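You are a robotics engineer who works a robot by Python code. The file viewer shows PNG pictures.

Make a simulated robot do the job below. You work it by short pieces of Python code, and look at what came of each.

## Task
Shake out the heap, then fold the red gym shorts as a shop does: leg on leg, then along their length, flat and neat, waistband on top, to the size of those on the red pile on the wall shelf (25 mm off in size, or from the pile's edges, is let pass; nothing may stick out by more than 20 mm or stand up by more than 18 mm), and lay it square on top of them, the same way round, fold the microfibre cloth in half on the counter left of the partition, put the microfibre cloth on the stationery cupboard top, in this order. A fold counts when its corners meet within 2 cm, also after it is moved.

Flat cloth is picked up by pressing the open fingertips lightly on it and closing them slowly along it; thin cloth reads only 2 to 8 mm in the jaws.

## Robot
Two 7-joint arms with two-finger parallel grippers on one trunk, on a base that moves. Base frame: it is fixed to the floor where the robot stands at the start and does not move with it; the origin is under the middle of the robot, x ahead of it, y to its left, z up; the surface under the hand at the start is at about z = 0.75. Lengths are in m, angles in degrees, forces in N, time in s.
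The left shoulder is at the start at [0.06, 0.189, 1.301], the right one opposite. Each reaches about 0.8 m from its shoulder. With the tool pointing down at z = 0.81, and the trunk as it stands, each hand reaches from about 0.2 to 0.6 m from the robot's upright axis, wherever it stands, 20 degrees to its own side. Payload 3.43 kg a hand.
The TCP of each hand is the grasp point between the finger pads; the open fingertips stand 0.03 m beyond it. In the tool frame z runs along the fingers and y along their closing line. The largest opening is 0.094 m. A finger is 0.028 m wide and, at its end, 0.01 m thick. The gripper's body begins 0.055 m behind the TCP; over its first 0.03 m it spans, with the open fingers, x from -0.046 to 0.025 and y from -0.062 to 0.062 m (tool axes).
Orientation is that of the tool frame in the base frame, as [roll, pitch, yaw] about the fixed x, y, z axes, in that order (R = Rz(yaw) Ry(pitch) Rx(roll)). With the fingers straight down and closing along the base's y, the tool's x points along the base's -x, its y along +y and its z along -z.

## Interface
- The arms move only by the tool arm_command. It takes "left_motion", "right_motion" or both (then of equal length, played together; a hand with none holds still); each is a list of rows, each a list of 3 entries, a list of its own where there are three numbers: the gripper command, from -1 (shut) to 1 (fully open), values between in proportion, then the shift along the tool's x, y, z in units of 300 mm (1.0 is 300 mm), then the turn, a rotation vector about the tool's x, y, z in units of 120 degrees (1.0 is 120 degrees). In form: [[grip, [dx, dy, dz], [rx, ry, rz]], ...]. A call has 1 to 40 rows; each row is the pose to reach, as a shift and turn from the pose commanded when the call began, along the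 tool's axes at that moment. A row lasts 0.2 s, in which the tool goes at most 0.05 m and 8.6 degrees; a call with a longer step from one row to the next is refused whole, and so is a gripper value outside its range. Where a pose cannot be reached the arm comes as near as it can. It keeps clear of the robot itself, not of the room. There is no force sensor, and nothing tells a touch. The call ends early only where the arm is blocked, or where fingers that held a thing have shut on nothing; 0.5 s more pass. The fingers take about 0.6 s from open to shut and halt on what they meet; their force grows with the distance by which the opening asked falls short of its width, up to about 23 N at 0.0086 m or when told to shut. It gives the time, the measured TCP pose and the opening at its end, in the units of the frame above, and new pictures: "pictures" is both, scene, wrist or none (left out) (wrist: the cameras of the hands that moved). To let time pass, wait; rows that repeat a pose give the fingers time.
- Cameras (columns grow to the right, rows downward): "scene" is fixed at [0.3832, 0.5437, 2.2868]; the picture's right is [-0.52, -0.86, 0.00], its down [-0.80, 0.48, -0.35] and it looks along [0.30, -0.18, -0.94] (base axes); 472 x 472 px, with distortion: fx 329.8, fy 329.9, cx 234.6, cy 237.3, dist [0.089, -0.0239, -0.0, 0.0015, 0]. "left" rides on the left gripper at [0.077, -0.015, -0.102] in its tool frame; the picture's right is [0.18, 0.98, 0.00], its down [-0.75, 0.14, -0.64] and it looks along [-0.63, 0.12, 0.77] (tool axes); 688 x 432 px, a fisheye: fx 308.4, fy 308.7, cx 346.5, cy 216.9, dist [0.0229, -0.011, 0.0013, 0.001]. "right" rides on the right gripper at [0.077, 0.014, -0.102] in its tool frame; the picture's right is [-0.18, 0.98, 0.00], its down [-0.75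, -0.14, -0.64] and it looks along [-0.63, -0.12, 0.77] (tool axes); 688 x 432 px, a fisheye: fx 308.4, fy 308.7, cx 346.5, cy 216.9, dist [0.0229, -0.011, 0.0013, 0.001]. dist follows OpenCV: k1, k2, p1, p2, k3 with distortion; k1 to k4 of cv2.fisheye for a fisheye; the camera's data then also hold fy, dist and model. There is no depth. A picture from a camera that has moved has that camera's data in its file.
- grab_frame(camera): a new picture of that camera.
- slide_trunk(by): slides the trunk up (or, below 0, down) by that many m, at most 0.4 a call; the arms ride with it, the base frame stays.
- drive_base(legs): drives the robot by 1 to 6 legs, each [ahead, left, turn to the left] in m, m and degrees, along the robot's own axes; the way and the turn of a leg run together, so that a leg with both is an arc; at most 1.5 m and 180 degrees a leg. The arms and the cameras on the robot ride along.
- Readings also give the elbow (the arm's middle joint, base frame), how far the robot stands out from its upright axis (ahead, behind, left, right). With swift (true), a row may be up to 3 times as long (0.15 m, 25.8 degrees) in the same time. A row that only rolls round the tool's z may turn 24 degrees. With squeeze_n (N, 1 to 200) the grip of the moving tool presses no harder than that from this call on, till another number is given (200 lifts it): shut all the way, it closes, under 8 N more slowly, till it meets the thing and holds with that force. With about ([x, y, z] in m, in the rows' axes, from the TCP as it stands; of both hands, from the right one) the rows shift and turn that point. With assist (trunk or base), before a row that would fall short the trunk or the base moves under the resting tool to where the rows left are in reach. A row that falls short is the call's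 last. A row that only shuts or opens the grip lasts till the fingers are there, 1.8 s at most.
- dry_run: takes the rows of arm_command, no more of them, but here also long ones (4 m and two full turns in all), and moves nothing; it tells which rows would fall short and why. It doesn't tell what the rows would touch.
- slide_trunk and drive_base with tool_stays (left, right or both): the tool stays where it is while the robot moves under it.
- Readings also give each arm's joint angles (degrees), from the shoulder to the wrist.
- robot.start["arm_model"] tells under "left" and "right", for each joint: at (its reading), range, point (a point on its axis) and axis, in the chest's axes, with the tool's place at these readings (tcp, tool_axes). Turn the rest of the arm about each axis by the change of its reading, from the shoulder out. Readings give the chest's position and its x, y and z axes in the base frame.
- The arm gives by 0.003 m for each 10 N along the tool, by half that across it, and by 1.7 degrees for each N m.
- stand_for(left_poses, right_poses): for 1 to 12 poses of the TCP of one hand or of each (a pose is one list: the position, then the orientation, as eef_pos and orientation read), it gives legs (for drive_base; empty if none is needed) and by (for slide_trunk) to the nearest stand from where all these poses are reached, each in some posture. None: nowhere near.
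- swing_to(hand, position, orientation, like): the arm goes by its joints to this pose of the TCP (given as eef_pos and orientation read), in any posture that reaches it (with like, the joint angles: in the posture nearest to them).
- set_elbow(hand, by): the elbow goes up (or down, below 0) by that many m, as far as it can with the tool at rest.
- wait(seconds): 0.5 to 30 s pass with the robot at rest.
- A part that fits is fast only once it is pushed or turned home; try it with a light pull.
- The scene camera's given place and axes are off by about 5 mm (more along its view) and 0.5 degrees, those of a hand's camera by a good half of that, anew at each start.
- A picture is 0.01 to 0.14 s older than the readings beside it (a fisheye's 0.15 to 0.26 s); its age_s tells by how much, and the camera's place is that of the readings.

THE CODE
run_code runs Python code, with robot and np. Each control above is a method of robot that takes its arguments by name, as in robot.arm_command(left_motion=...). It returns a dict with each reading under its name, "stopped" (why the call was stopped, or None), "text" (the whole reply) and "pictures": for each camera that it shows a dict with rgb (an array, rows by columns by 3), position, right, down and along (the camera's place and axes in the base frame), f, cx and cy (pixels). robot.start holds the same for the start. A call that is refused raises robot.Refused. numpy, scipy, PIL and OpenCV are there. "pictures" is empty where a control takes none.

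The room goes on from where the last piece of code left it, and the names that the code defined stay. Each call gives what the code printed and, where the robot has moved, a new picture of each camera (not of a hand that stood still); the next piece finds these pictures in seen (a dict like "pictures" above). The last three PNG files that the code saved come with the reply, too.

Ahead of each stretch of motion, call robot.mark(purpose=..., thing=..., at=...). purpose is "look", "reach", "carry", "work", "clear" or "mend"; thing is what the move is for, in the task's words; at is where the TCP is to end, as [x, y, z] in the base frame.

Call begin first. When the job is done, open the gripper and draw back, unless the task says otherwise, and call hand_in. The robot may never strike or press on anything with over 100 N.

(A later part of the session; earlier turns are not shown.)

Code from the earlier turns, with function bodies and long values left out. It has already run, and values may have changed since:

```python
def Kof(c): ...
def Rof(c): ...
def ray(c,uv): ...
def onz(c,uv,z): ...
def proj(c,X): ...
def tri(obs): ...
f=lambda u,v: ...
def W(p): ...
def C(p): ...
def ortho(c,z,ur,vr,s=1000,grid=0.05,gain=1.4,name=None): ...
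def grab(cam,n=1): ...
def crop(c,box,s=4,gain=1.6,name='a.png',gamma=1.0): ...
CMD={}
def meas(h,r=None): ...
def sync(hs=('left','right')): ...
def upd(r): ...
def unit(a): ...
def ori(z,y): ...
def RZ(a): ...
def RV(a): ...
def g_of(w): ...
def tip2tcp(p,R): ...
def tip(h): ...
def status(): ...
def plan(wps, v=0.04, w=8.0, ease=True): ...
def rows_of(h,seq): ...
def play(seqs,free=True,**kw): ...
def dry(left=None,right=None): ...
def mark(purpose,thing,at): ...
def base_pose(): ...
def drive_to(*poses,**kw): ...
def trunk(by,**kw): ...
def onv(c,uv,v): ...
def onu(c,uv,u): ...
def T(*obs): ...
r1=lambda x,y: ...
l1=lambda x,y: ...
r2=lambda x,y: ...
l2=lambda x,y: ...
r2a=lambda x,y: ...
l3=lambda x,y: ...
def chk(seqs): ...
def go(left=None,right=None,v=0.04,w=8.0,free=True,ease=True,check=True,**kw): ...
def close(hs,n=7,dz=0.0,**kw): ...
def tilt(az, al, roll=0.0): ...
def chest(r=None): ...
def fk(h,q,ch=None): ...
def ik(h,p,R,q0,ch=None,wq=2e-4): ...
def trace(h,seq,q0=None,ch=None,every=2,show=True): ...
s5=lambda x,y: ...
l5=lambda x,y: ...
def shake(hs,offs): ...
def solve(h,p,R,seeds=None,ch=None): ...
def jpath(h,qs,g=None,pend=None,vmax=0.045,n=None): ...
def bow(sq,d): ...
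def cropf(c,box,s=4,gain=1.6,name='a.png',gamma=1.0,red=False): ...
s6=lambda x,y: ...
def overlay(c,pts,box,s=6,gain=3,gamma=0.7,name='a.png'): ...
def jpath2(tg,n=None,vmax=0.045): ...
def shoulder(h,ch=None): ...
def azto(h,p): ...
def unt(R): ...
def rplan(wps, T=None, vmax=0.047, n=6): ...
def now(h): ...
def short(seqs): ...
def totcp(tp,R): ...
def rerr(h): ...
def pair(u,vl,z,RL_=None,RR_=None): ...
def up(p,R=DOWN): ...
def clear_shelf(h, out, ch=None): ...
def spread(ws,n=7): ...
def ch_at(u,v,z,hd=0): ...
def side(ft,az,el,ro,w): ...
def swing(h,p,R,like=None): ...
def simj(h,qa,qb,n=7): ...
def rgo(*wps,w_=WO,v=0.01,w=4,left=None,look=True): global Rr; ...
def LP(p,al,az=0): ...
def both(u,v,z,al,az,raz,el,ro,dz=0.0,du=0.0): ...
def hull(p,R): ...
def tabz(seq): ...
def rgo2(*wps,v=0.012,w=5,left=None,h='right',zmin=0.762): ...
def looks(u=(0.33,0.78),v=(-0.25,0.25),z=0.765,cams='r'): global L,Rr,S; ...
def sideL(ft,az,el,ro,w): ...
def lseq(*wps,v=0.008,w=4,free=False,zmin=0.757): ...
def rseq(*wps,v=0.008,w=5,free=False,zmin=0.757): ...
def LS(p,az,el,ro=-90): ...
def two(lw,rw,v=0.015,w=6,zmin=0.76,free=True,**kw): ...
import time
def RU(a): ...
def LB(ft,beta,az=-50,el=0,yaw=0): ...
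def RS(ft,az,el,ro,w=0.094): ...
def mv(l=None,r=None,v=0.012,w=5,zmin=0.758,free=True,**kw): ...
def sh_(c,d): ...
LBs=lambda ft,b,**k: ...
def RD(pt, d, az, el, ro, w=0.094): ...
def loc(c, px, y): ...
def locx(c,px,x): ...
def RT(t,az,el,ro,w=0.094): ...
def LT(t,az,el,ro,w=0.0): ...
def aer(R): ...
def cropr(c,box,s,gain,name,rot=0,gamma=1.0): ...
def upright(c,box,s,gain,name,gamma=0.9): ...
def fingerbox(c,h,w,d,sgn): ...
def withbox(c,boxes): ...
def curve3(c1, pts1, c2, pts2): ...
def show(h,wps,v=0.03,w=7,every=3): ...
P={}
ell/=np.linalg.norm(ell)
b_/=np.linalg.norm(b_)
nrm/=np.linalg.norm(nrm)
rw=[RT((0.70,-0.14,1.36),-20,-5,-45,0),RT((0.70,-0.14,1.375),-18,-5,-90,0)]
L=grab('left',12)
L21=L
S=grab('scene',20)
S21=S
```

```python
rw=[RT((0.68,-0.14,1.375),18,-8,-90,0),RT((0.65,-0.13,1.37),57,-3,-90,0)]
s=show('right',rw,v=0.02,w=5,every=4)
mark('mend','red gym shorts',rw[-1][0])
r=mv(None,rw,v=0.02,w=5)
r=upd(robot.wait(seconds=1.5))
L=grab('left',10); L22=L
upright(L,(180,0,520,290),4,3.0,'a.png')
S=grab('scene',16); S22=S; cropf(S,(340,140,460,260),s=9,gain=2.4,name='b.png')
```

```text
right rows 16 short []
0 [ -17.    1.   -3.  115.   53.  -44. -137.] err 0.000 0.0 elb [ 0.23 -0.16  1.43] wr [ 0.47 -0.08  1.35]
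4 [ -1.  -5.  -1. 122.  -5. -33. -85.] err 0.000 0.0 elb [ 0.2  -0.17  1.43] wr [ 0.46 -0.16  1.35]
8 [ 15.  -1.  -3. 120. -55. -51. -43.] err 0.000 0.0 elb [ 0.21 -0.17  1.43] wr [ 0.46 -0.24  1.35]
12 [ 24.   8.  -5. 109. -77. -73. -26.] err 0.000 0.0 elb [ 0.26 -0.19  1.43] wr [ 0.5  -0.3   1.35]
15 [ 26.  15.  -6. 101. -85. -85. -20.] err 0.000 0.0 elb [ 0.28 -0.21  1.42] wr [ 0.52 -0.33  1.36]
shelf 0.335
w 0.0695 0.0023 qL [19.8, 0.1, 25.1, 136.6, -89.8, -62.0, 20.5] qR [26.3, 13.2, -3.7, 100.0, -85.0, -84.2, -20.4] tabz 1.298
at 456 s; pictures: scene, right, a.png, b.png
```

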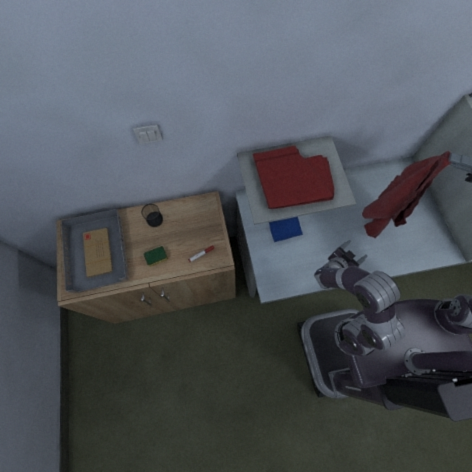

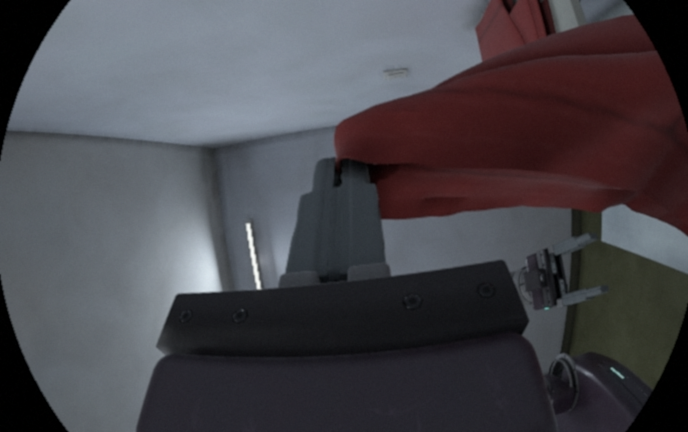

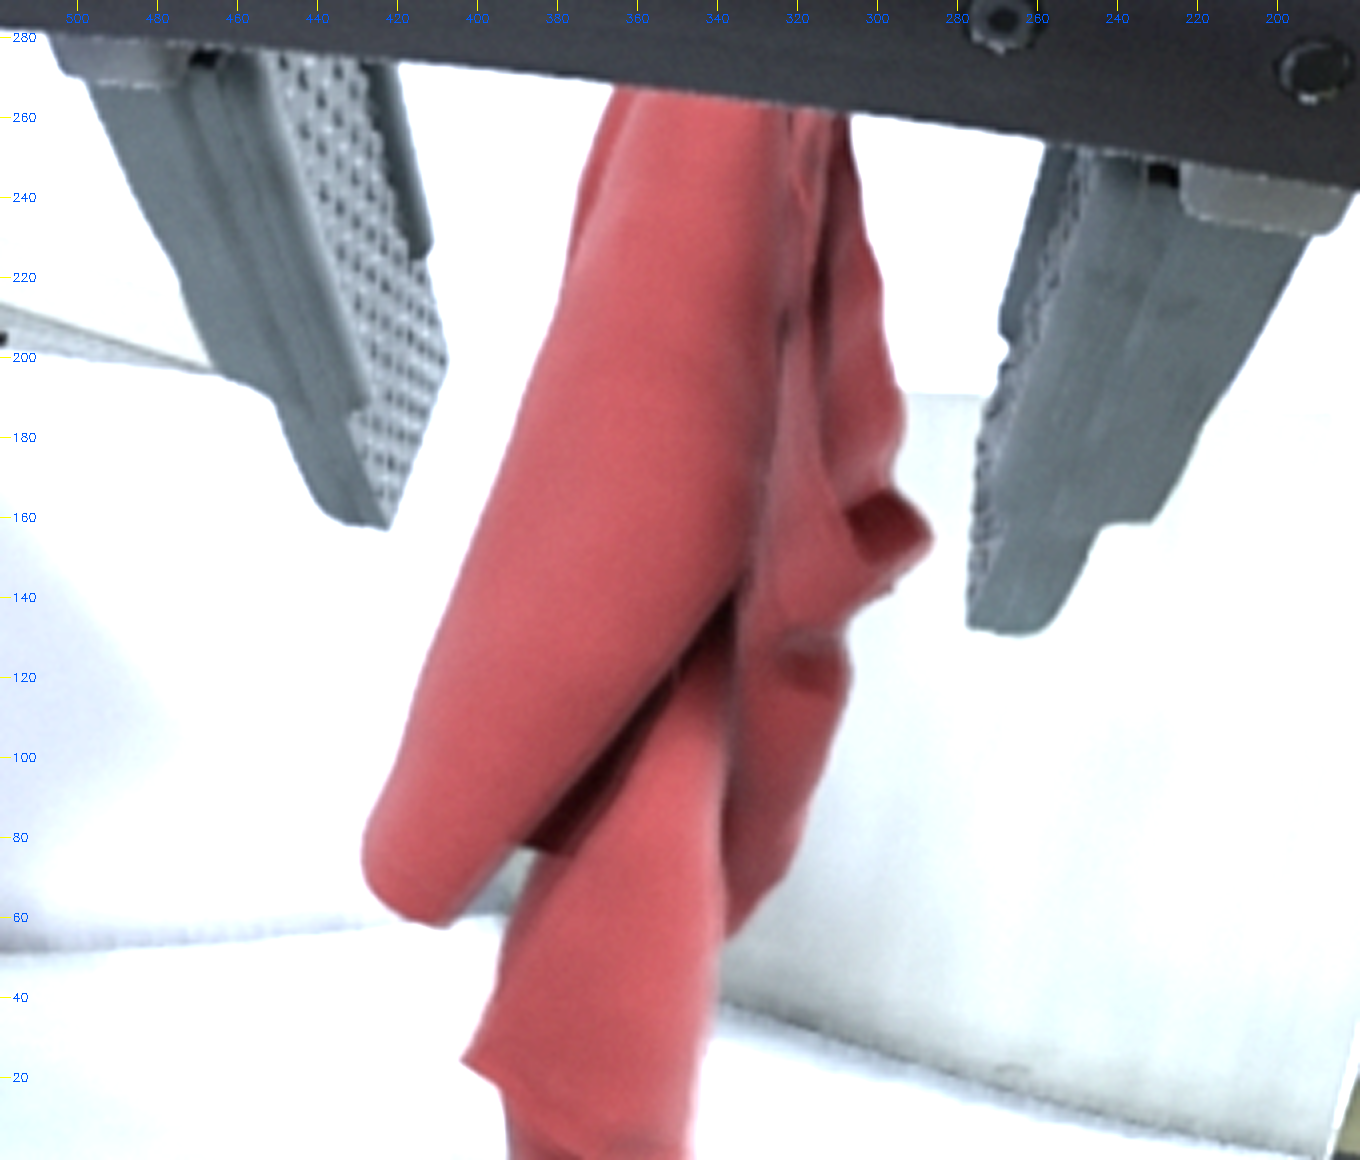

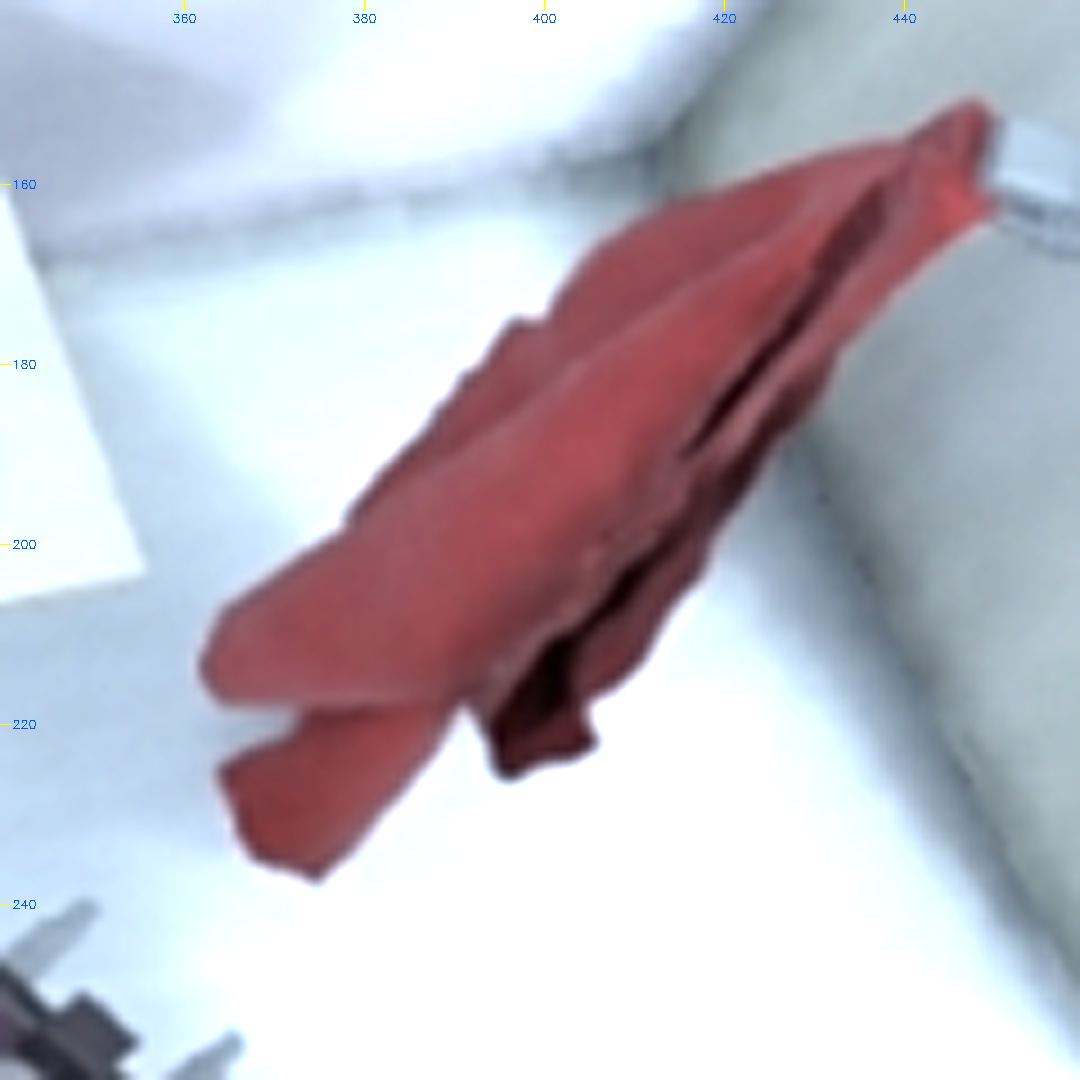

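```python
for n,a,b in [('U left',(396,226),(303,148)),('U tip',(406,222),(286,155)),('kink',(404.5,217),(296,168)),('left edge up',(402,211),(312,180)),('stitch left',(391,218),(325,140))]:
    X,e=T((S22,a),(L22,b)); P[n]=X; print(n,X.round(3),np.round(e,4))
upright(L22,(270,110,350,220),10,3.2,'a.png')
```

```text
U left [ 0.563 -0.09   1.048] [0.0064 0.0064]
U tip [ 0.565 -0.128  1.061] [0.0027 0.0027]
kink [ 0.58  -0.122  1.075] [0.001 0.001]
left edge up [ 0.601 -0.114  1.088] [0.0005 0.0005]
stitch left [ 0.599 -0.094  1.035] [0.0005 0.0005]
at 456 s; pictures: a.png
```

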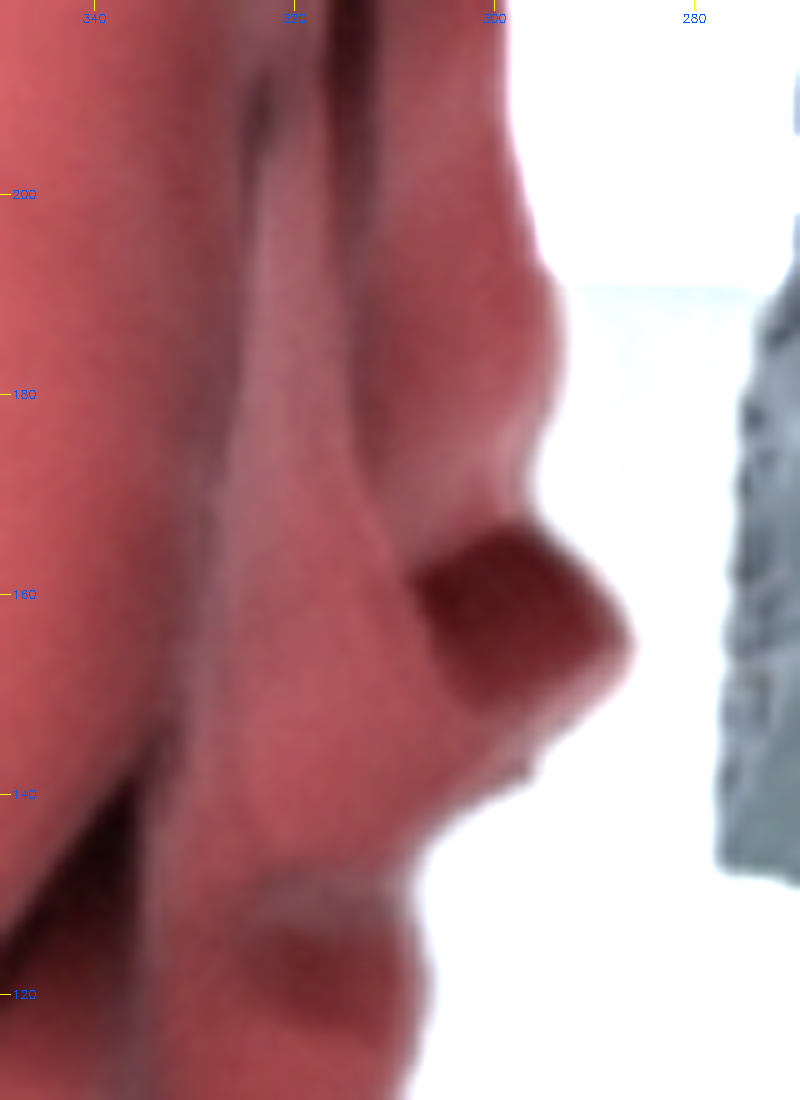

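```python
Rg=tilt(-33,90-18,0); A=np.array([0.572,-0.112,1.078])
lw=[LT((0.51,0.01,1.07),-48,22,0,0.08),LT(A-0.04*Rg[:,2],-33,18,0,0.085)]
s=show('left',lw,v=0.025,w=6,every=3)
mark('mend','red gym shorts',lw[-1][0])
r=mv(lw,None,v=0.025,w=6)
L=grab('left',12); L23=L
upright(withbox(L,[fingerbox(L,'left',0.085,d,s_) for d in (0.04,) for s_ in (1,-1)]),(200,0,500,290),4.5,3.0,'a.png')
```

```text
left rows 9 short []
0 [ 17.  -1.  26. 137. -86. -61.  20.] err 0.000 0.0 elb [0.28 0.24 1.4 ] wr [0.39 0.28 1.15]
3 [-10.  -9.  30. 141. -45. -55.  13.] err 0.000 0.0 elb [0.25 0.2  1.41] wr [0.37 0.18 1.16]
6 [-40.  -6.  31. 134.   3. -49.  -1.] err 0.000 0.0 elb [0.25 0.16 1.4 ] wr [0.35 0.08 1.16]
8 [-48.  -1.  29. 128.  19. -49.  -8.] err 0.000 0.0 elb [0.26 0.14 1.4 ] wr [0.35 0.03 1.16]
shelf 0.184
w 0.0855 0.0023 qL [-48.7, -3.4, 31.5, 126.9, 19.9, -47.9, -8.9] qR [26.3, 13.2, -3.6, 100.2, -84.7, -84.3, -20.2] tabz 1.011
at 458 s; pictures: scene, left, a.png
```

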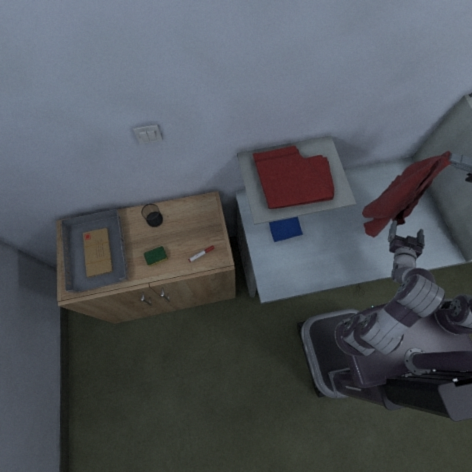

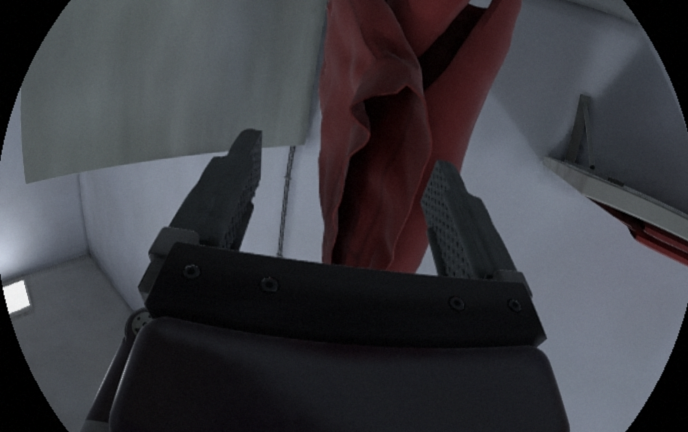

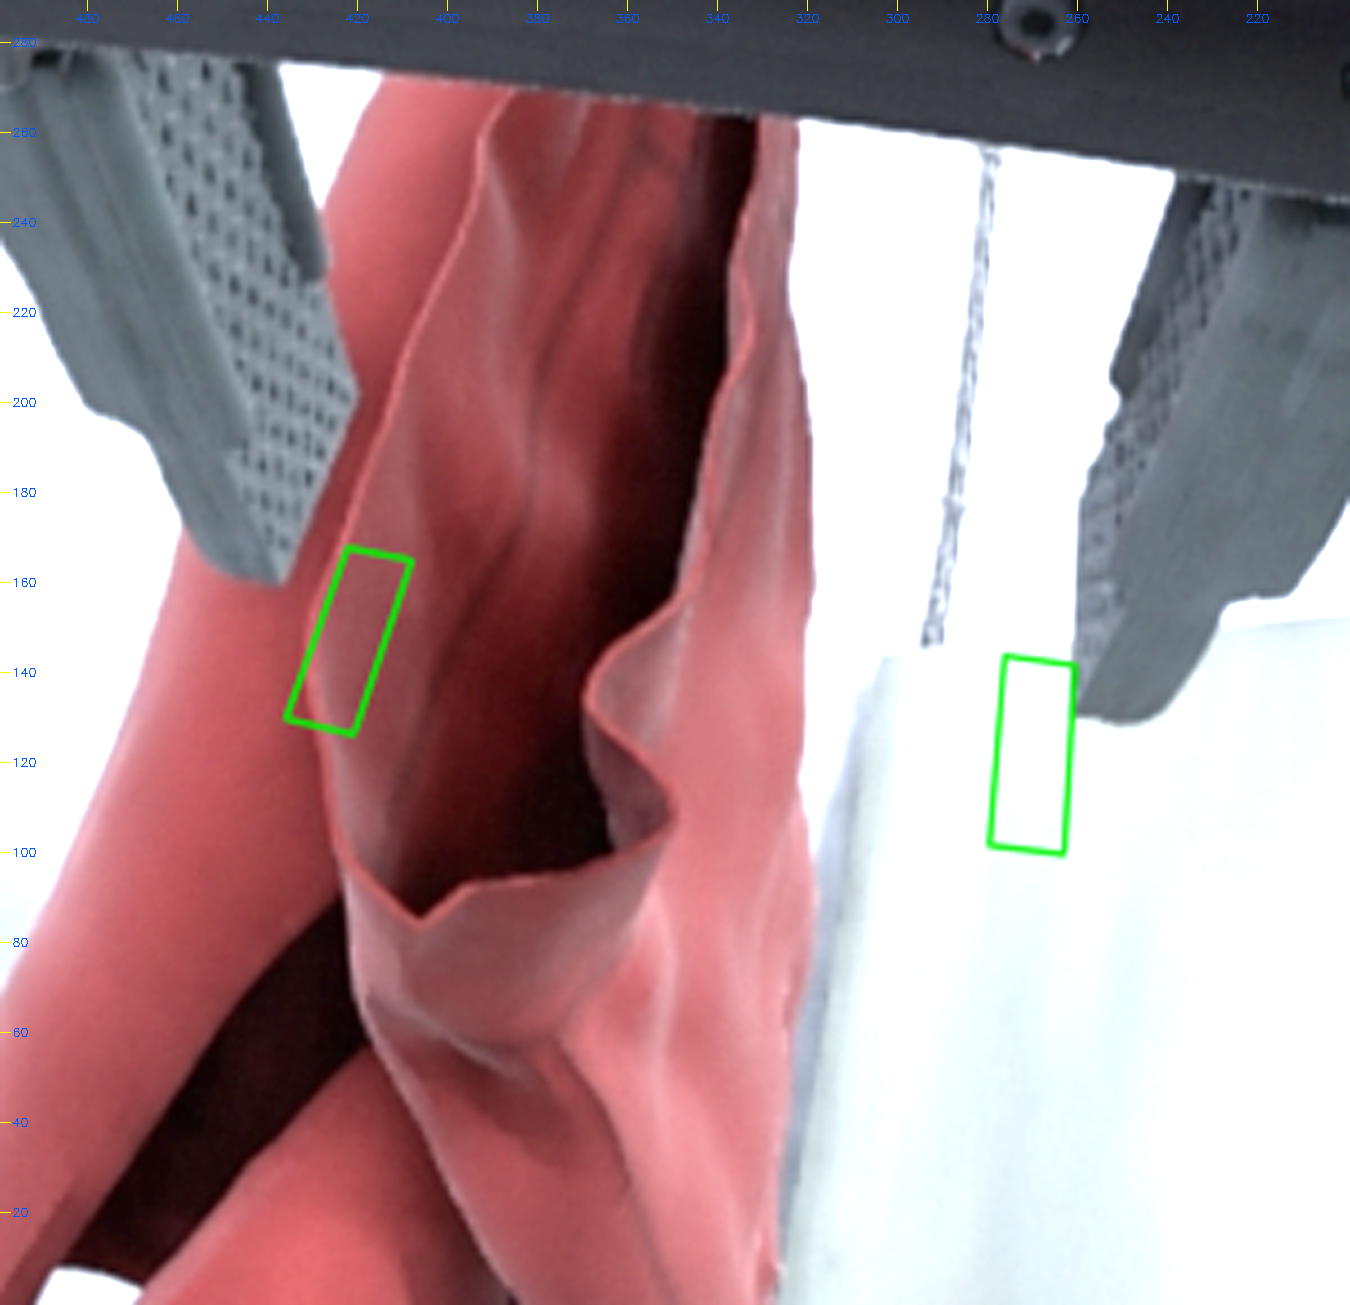

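```python
for n,a,b in [('tip',(286,155),(350,109)),('kink',(296,168),(368,135)),('U left',(302,148),(406,85)),('right edge',(293,185),(346,158)),('left edge',(313,178),(429,145))]:
    X,e=T((L22,a),(L23,b)); P[n]=X; print(n,X.round(3),np.round(e,4))
print('left flank'); 
for o in curve3(L23,[(424,105),(430,140),(420,175),(408,212),(393,250)],L22,[(302,148),(308,162),(314,178),(316,200),(318,230),(320,260)]): print(o)
print('right flank')
for o in curve3(L23,[(347,158),(343,180),(338,202),(334,215),(334,240)],L22,[(296,168),(293,185),(298,205),(299,222),(305,250),(307,262)]): print(o)
```

```text
tip [ 0.559 -0.108  1.061] [0.0015 0.0015]
kink [ 0.57  -0.099  1.074] [0.0014 0.0014]
U left [ 0.564 -0.08   1.046] [0.0021 0.0021]
right edge [ 0.576 -0.114  1.095] [0.001 0.001]
left edge [ 0.574 -0.064  1.076] [0.0025 0.0025]
left flank
((424, 105), array([ 0.561, -0.068,  1.052]), array([304., 153.]), 0.0001)
((430, 140), array([ 0.57 , -0.063,  1.07 ]), array([311., 170.]), 0.0002)
((420, 175), array([ 0.581, -0.067,  1.092]), array([315., 190.]), 0.0002)
((408, 212), array([ 0.59 , -0.071,  1.119]), array([317., 212.]), 0.0002)
((393, 250), array([ 0.602, -0.077,  1.153]), array([319., 239.]), 0.0001)
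right flank
((347, 158), array([ 0.576, -0.113,  1.093]), array([293., 183.]), 0.0002)
((343, 180), array([ 0.584, -0.117,  1.11 ]), array([296., 196.]), 0.0001)
((338, 202), array([ 0.593, -0.123,  1.13 ]), array([298., 210.]), 0.0)
((334, 215), array([ 0.598, -0.127,  1.142]), array([299., 218.]), 0.0)
((334, 240), array([ 0.606, -0.128,  1.166]), array([302., 235.]), 0.0003)
at 458 s; pictures: none, as the robot has not moved
```

```python
M=np.array([0.581,-0.092,1.102]); Rg=tilt(-45,90-24,-176)
lw=[LT(M-0.065*Rg[:,2]+[0,0,-0.01],-40,20,-60,0.08),LT(M-0.06*Rg[:,2],-44,22,-125,0.075),LT(M-0.03*Rg[:,2],-45,24,-176,0.072)]
s=show('left',lw,v=0.02,w=8.3,every=3)
```

```text
left rows 22 short ['row 20, 21, 22 (row 20: joint 4, 7 at its end (1 is at the shoulder); short by 0.004 m and 5.0 degrees; another posture of the arm reaches the last po']
0 [-48.  -4.  31. 127.  19. -47.  -6.] err 0.000 0.0 elb [0.25 0.14 1.4 ] wr [0.35 0.03 1.17]
3 [-41. -10.  31. 130.   6. -41.  25.] err 0.000 0.0 elb [0.24 0.17 1.41] wr [0.36 0.07 1.19]
6 [-35. -12.  29. 132.  -8. -39.  58.] err 0.000 0.0 elb [0.23 0.19 1.41] wr [0.37 0.09 1.2 ]
9 [-33. -12.  26. 133. -13. -36.  88.] err 0.000 0.0 elb [0.22 0.19 1.41] wr [0.37 0.09 1.21]
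12 [-31. -10.  22. 133. -19. -35. 117.] err 0.000 0.0 elb [0.22 0.19 1.42] wr [0.38 0.1  1.21]
15 [-30.  -8.  20. 134. -23. -35. 145.] err 0.000 0.0 elb [0.23 0.19 1.42] wr [0.39 0.1  1.22]
18 [-31.   1.   8. 137. -23. -35. 170.] err 0.000 0.0 elb [0.25 0.18 1.42] wr [0.4  0.09 1.21]
21 [-39. -16.  40. 116.   1. -26. 170.] err 0.008 7.1 elb [0.23 0.18 1.4 ] wr [0.39 0.05 1.21]
shelf 0.176
at 458 s; pictures: scene
```

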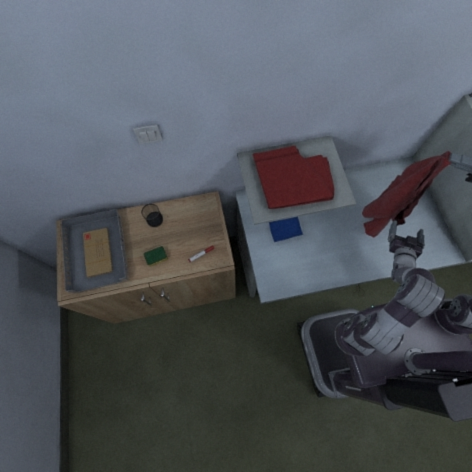

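```python
for az,el in ((-34,18),(-30,20),(-26,20)):
    Rg=tilt(az,90-el,-178)
    lw=[LT(M-0.055*Rg[:,2]+[0,0,-0.01],az,el,-60,0.08),LT(M-0.05*Rg[:,2],az,el,-125,0.08),LT(M-0.03*Rg[:,2],az,el,-178,0.078),LT(M+0.03*Rg[:,2],az,el,-178,0.078)]
    print(az); s=show('left',lw,v=0.02,w=8.3,every=22)
```

```text
-34
left rows 26 short []
0 [-48.  -4.  32. 127.  19. -48.  -6.] err 0.000 0.0 elb [0.25 0.14 1.4 ] wr [0.35 0.03 1.17]
22 [-42. -16.  47. 114.  13. -37. 170.] err 0.001 0.4 elb [0.24 0.16 1.38] wr [0.38 0.04 1.18]
25 [-41. -16.  63.  92.  12. -32. 170.] err 0.000 0.1 elb [0.26 0.15 1.35] wr [0.42 0.02 1.17]
shelf 0.168
-30
left rows 26 short []
0 [-49.  -4.  32. 127.  20. -48.  -6.] err 0.000 0.0 elb [0.25 0.14 1.4 ] wr [0.35 0.03 1.17]
22 [-45. -14.  43. 115.  24. -36. 163.] err 0.000 0.0 elb [0.24 0.16 1.39] wr [0.37 0.03 1.19]
25 [-43.  -4.  44. 104.  21. -35. 165.] err 0.000 0.0 elb [0.28 0.13 1.37] wr [0.41 0.   1.17]
shelf 0.168
-26
left rows 26 short ['row 23, 24, 25, 26 (row 23: joint 7 at its end (1 is at the shoulder); short by 0.001 m and 24.0 degrees; another posture of the arm reaches the last ']
0 [-49.  -4.  32. 127.  20. -48.  -7.] err 0.000 0.0 elb [0.25 0.14 1.39] wr [0.35 0.03 1.16]
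22 [-49. -15.  45. 112.  36. -37. 156.] err 0.000 0.0 elb [0.24 0.16 1.38] wr [0.36 0.01 1.19]
25 [-45.  -5.  46. 102.  31. -36. 159.] err 0.000 0.0 elb [0.27 0.13 1.37] wr [ 0.41 -0.01  1.17]
shelf 0.168
at 458 s; pictures: scene
```

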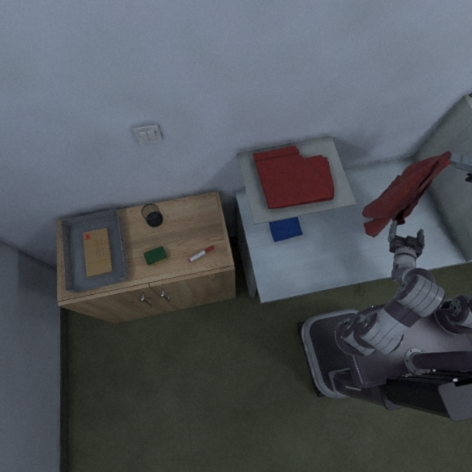

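```python
az,el=-32,20; Rg=tilt(az,90-el,-178)
M2=M+np.array([-0.002,-0.003,0])
lw=[LT(M2-0.05*Rg[:,2]+[0,0,-0.01],az,el,-60,0.08),LT(M2-0.047*Rg[:,2],az,el,-125,0.08),LT(M2-0.03*Rg[:,2],az,el,-176,0.08),LT(M2-0.006*Rg[:,2],az,el,-177,0.08)]
mark('mend','red gym shorts',lw[-1][0])
r=mv(lw,None,v=0.02,w=8.3)
L=grab('left',12); L24=L
cropf(withbox(L,[fingerbox(L,'left',0.08,d,s_) for d in (0.035,) for s_ in (1,-1)]),(200,0,500,290),s=4.5,gain=3.0,name='a.png',gamma=0.9)
```

```text
w 0.0794 0.0023 qL [-43.4, -0.8, 27.1, 122.8, 15.9, -40.1, 168.4] qR [26.3, 11.4, 0.1, 98.3, -84.7, -84.3, -20.1] tabz 1.031
at 465 s; pictures: scene, left, a.png
```

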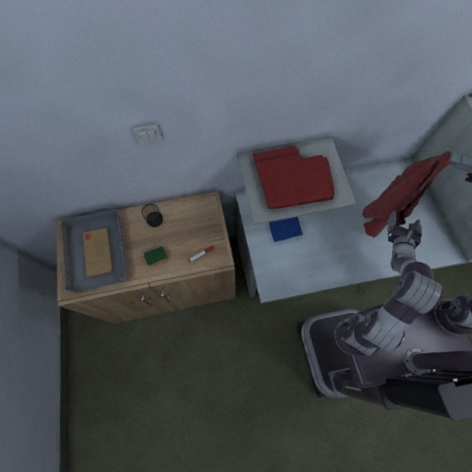

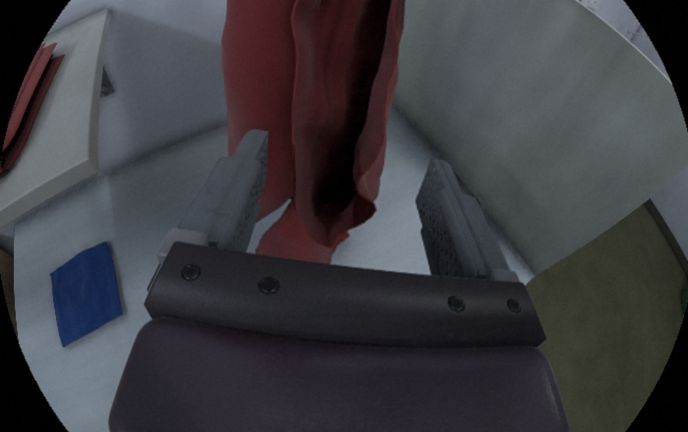

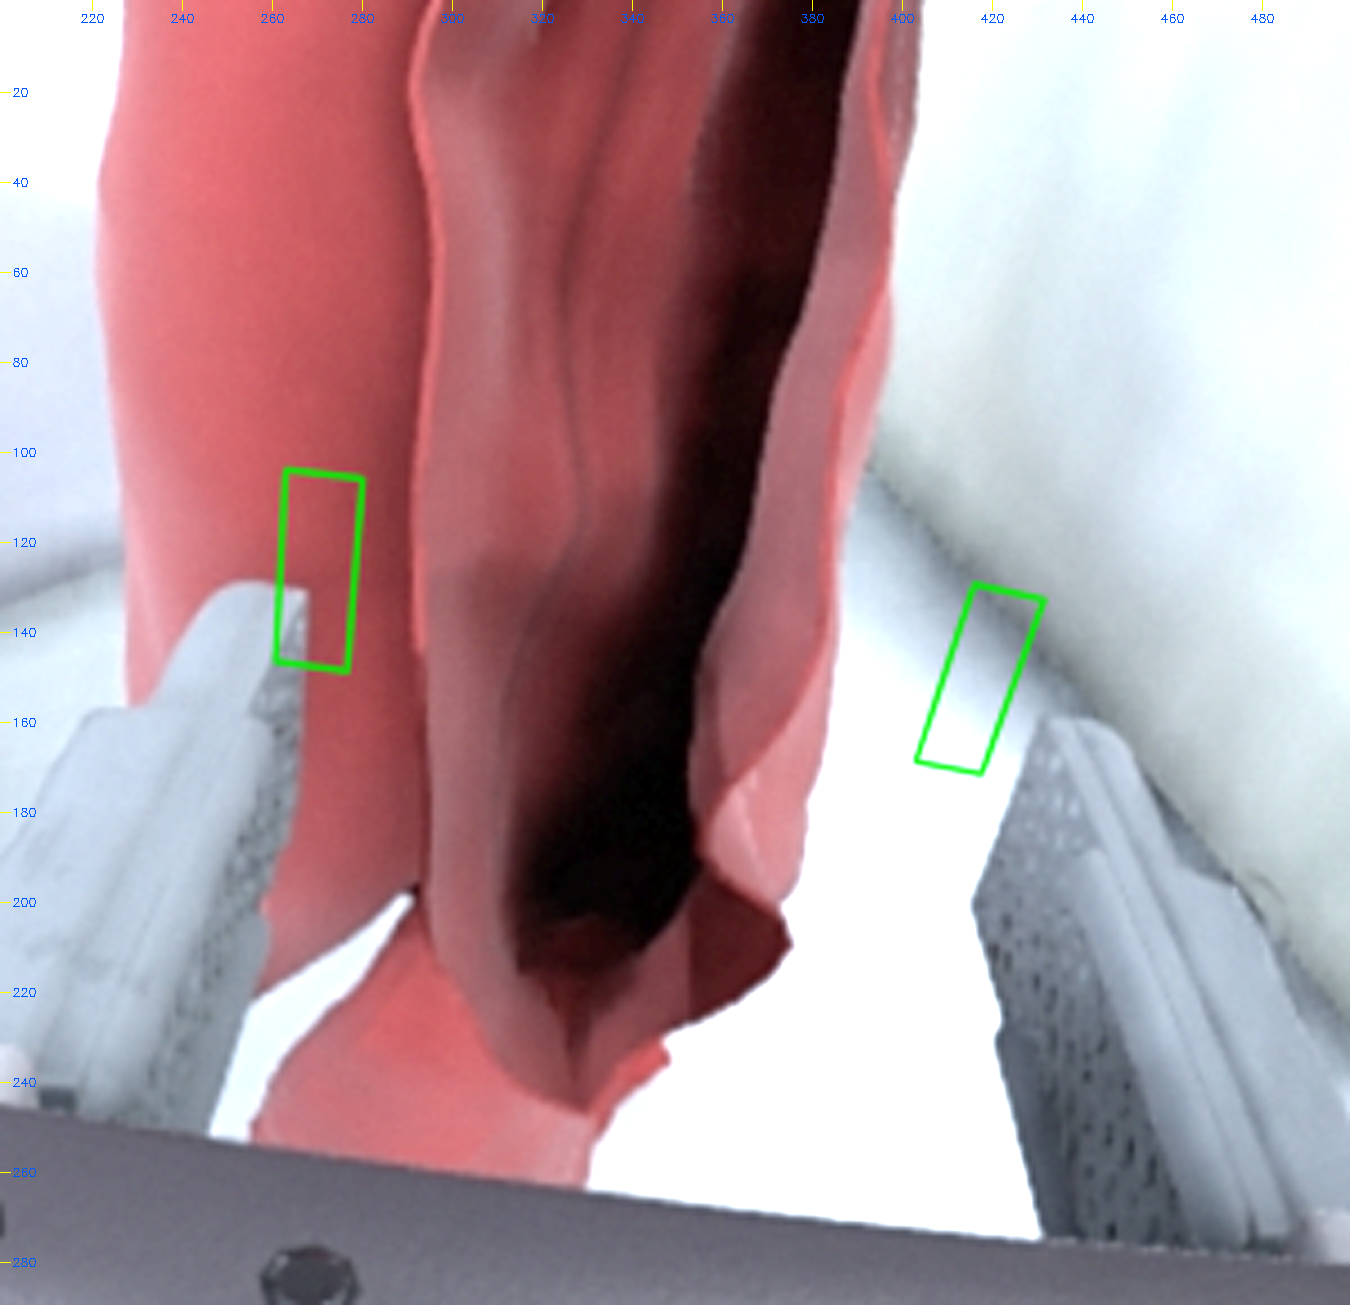

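```python
M3=M2+[0,0,0.004]
lw=[LT(M3+0.018*Rg[:,2],az,el,-177,0.072),LT(M3+0.033*Rg[:,2],az,el,-177,0.058),LT(M3+0.035*Rg[:,2],az,el,-177,0.025),LT(M3+0.035*Rg[:,2],az,el,-177,0.0),LT(M3+0.035*Rg[:,2],az,el,-177,0.0)]
s={'left':lw}; assert not short(s)
mark('mend','red gym shorts',lw[-1][0])
r=play(s); print(r['stopped'],r['left_grip_width'],r['right_grip_width'])
L=grab('left',12); L25=L
cropf(L,(200,0,500,290),s=4.5,gain=3.0,name='a.png',gamma=0.9)
```

```text
None 0.0068 0.0023
at 471 s; pictures: scene, left, a.png
```

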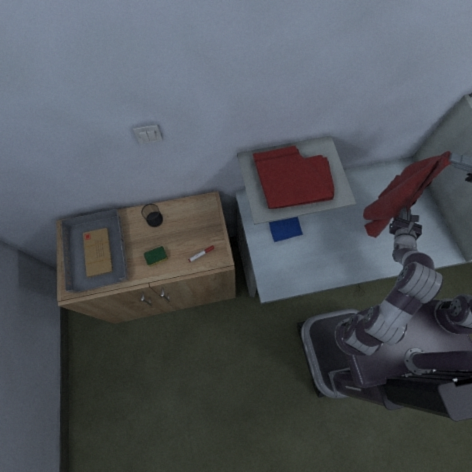

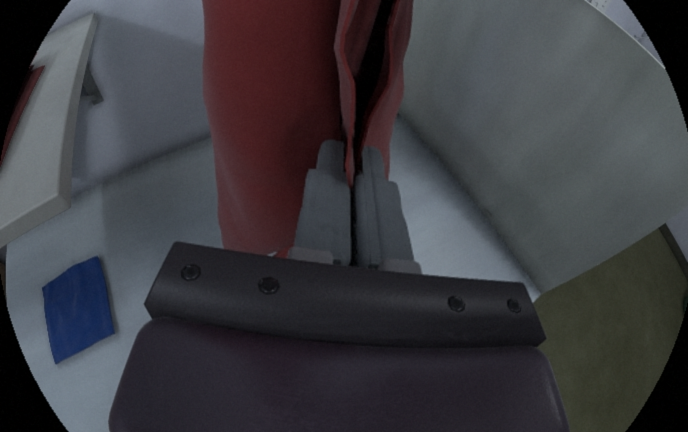

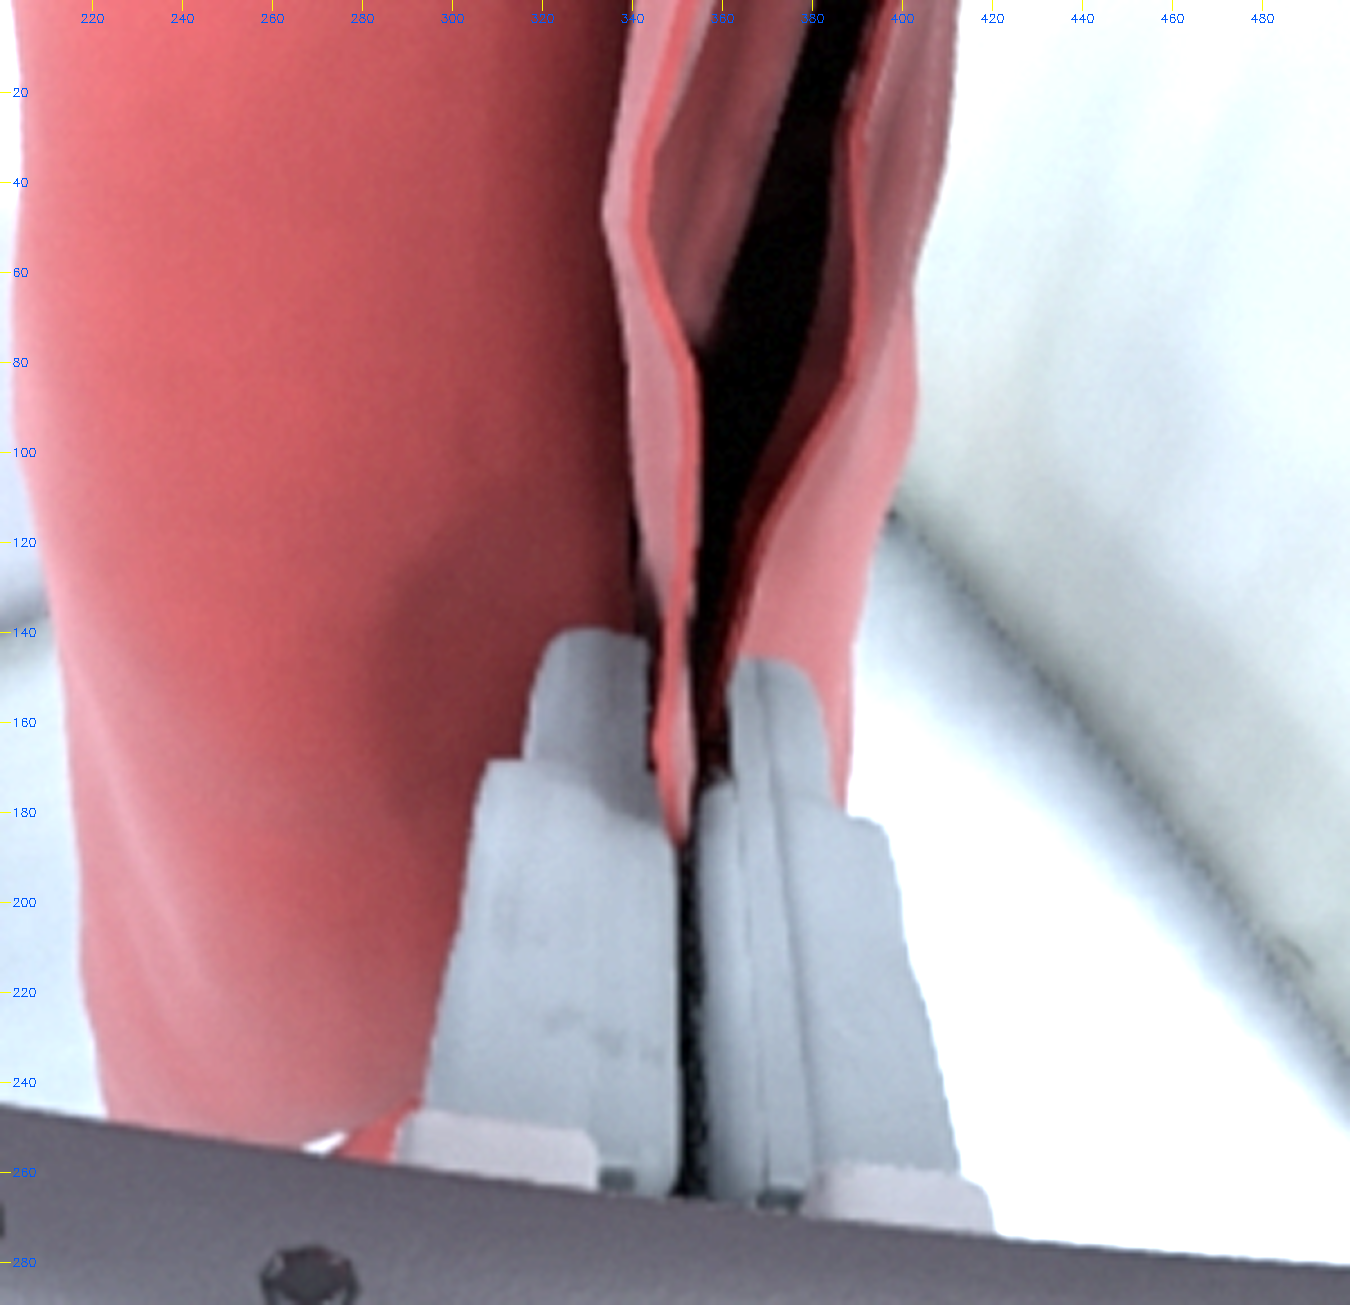

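```python
lw=[LT((0.60,-0.03,1.14),-22,10,-155,0),LT((0.60,0.0,1.23),-12,-3,-120,0),LT((0.60,-0.015,1.31),-8,-8,-90,0)]
rw=[RT((0.64,-0.17,1.36),45,-4,-70,0),RT((0.62,-0.24,1.34),28,-6,-40,0),RT((0.60,-0.28,1.31),10,-8,-10,0)]
for a,b in zip(lw,rw): print(np.linalg.norm(a[0]+0.02*a[1][:,2]-b[0]-0.025*b[1][:,2]).round(3),end=' ')
print(np.linalg.norm(CMD['left'][0]+0.02*CMD['left'][1][:,2]-CMD['right'][0]-0.025*CMD['right'][1][:,2]).round(3))
s=show('left',lw,v=0.025,w=7,every=3); s=show('right',rw,v=0.025,w=7,every=3)
```

```text
0.267 0.269 0.267 0.277
left rows 14 short []
0 [-42.   5.  27. 116.  16. -40. 166.] err 0.000 0.0 elb [0.29 0.13 1.39] wr [0.41 0.01 1.18]
3 [-39.  -3.  28. 127.  20. -52. 146.] err 0.000 0.0 elb [0.26 0.16 1.4 ] wr [0.39 0.06 1.18]
6 [-41.  -6.  24. 129.  30. -58. 119.] err 0.000 0.0 elb [0.24 0.17 1.41] wr [0.37 0.05 1.2 ]
9 [-43.  -8.  20. 129.  37. -61.  91.] err 0.000 0.0 elb [0.23 0.18 1.42] wr [0.37 0.04 1.23]
12 [-47.  -7.  13. 125.  45. -60.  60.] err 0.000 0.0 elb [0.21 0.19 1.42] wr [0.37 0.02 1.27]
13 [-47.  -6.  13. 124.  46. -60.  56.] err 0.000 0.0 elb [0.21 0.19 1.43] wr [0.37 0.02 1.28]
shelf 0.138
right rows 13 short []
0 [ 27.  11.   0.  99. -84. -84. -19.] err 0.000 0.0 elb [ 0.28 -0.21  1.42] wr [ 0.52 -0.33  1.36]
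3 [ 32.   5.   2. 109. -80. -79.  -5.] err 0.000 0.0 elb [ 0.25 -0.2   1.43] wr [ 0.47 -0.34  1.34]
6 [ 38.   1.   3. 117. -74. -76.   9.] err 0.000 0.0 elb [ 0.23 -0.2   1.43] wr [ 0.43 -0.35  1.32]
9 [ 41.  -4.   5. 126. -65. -72.  21.] err 0.000 0.0 elb [ 0.21 -0.18  1.43] wr [ 0.39 -0.34  1.29]
12 [ 41.  -8.   6. 133. -56. -68.  29.] err 0.000 0.0 elb [ 0.2  -0.17  1.43] wr [ 0.37 -0.32  1.28]
shelf 0.357
at 471 s; pictures: scene
```

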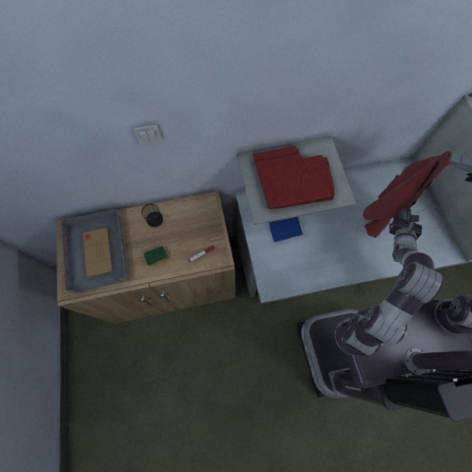

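```python
mark('work','red gym shorts',lw[-1][0])
r=mv(lw,rw,v=0.025,w=7)
L=grab('left',8); Rr=grab('right',8); S=grab('scene',16)
cropf(L,(0,0,688,432),s=2,gain=2.2,name='a.png'); cropf(Rr,(0,0,688,432),s=2,gain=2.4,name='b.png'); cropf(S,(300,130,472,300),s=6,gain=2.2,name='c.png')
```

```text
w 0.0068 0.0023 qL [-47.5, -5.1, 9.9, 126.3, 45.5, -60.8, 57.4] qR [41.3, -10.8, 11.6, 130.5, -56.0, -68.1, 29.2] tabz 1.078
at 484 s; pictures: scene, right, left, a.png, b.png, c.png
```

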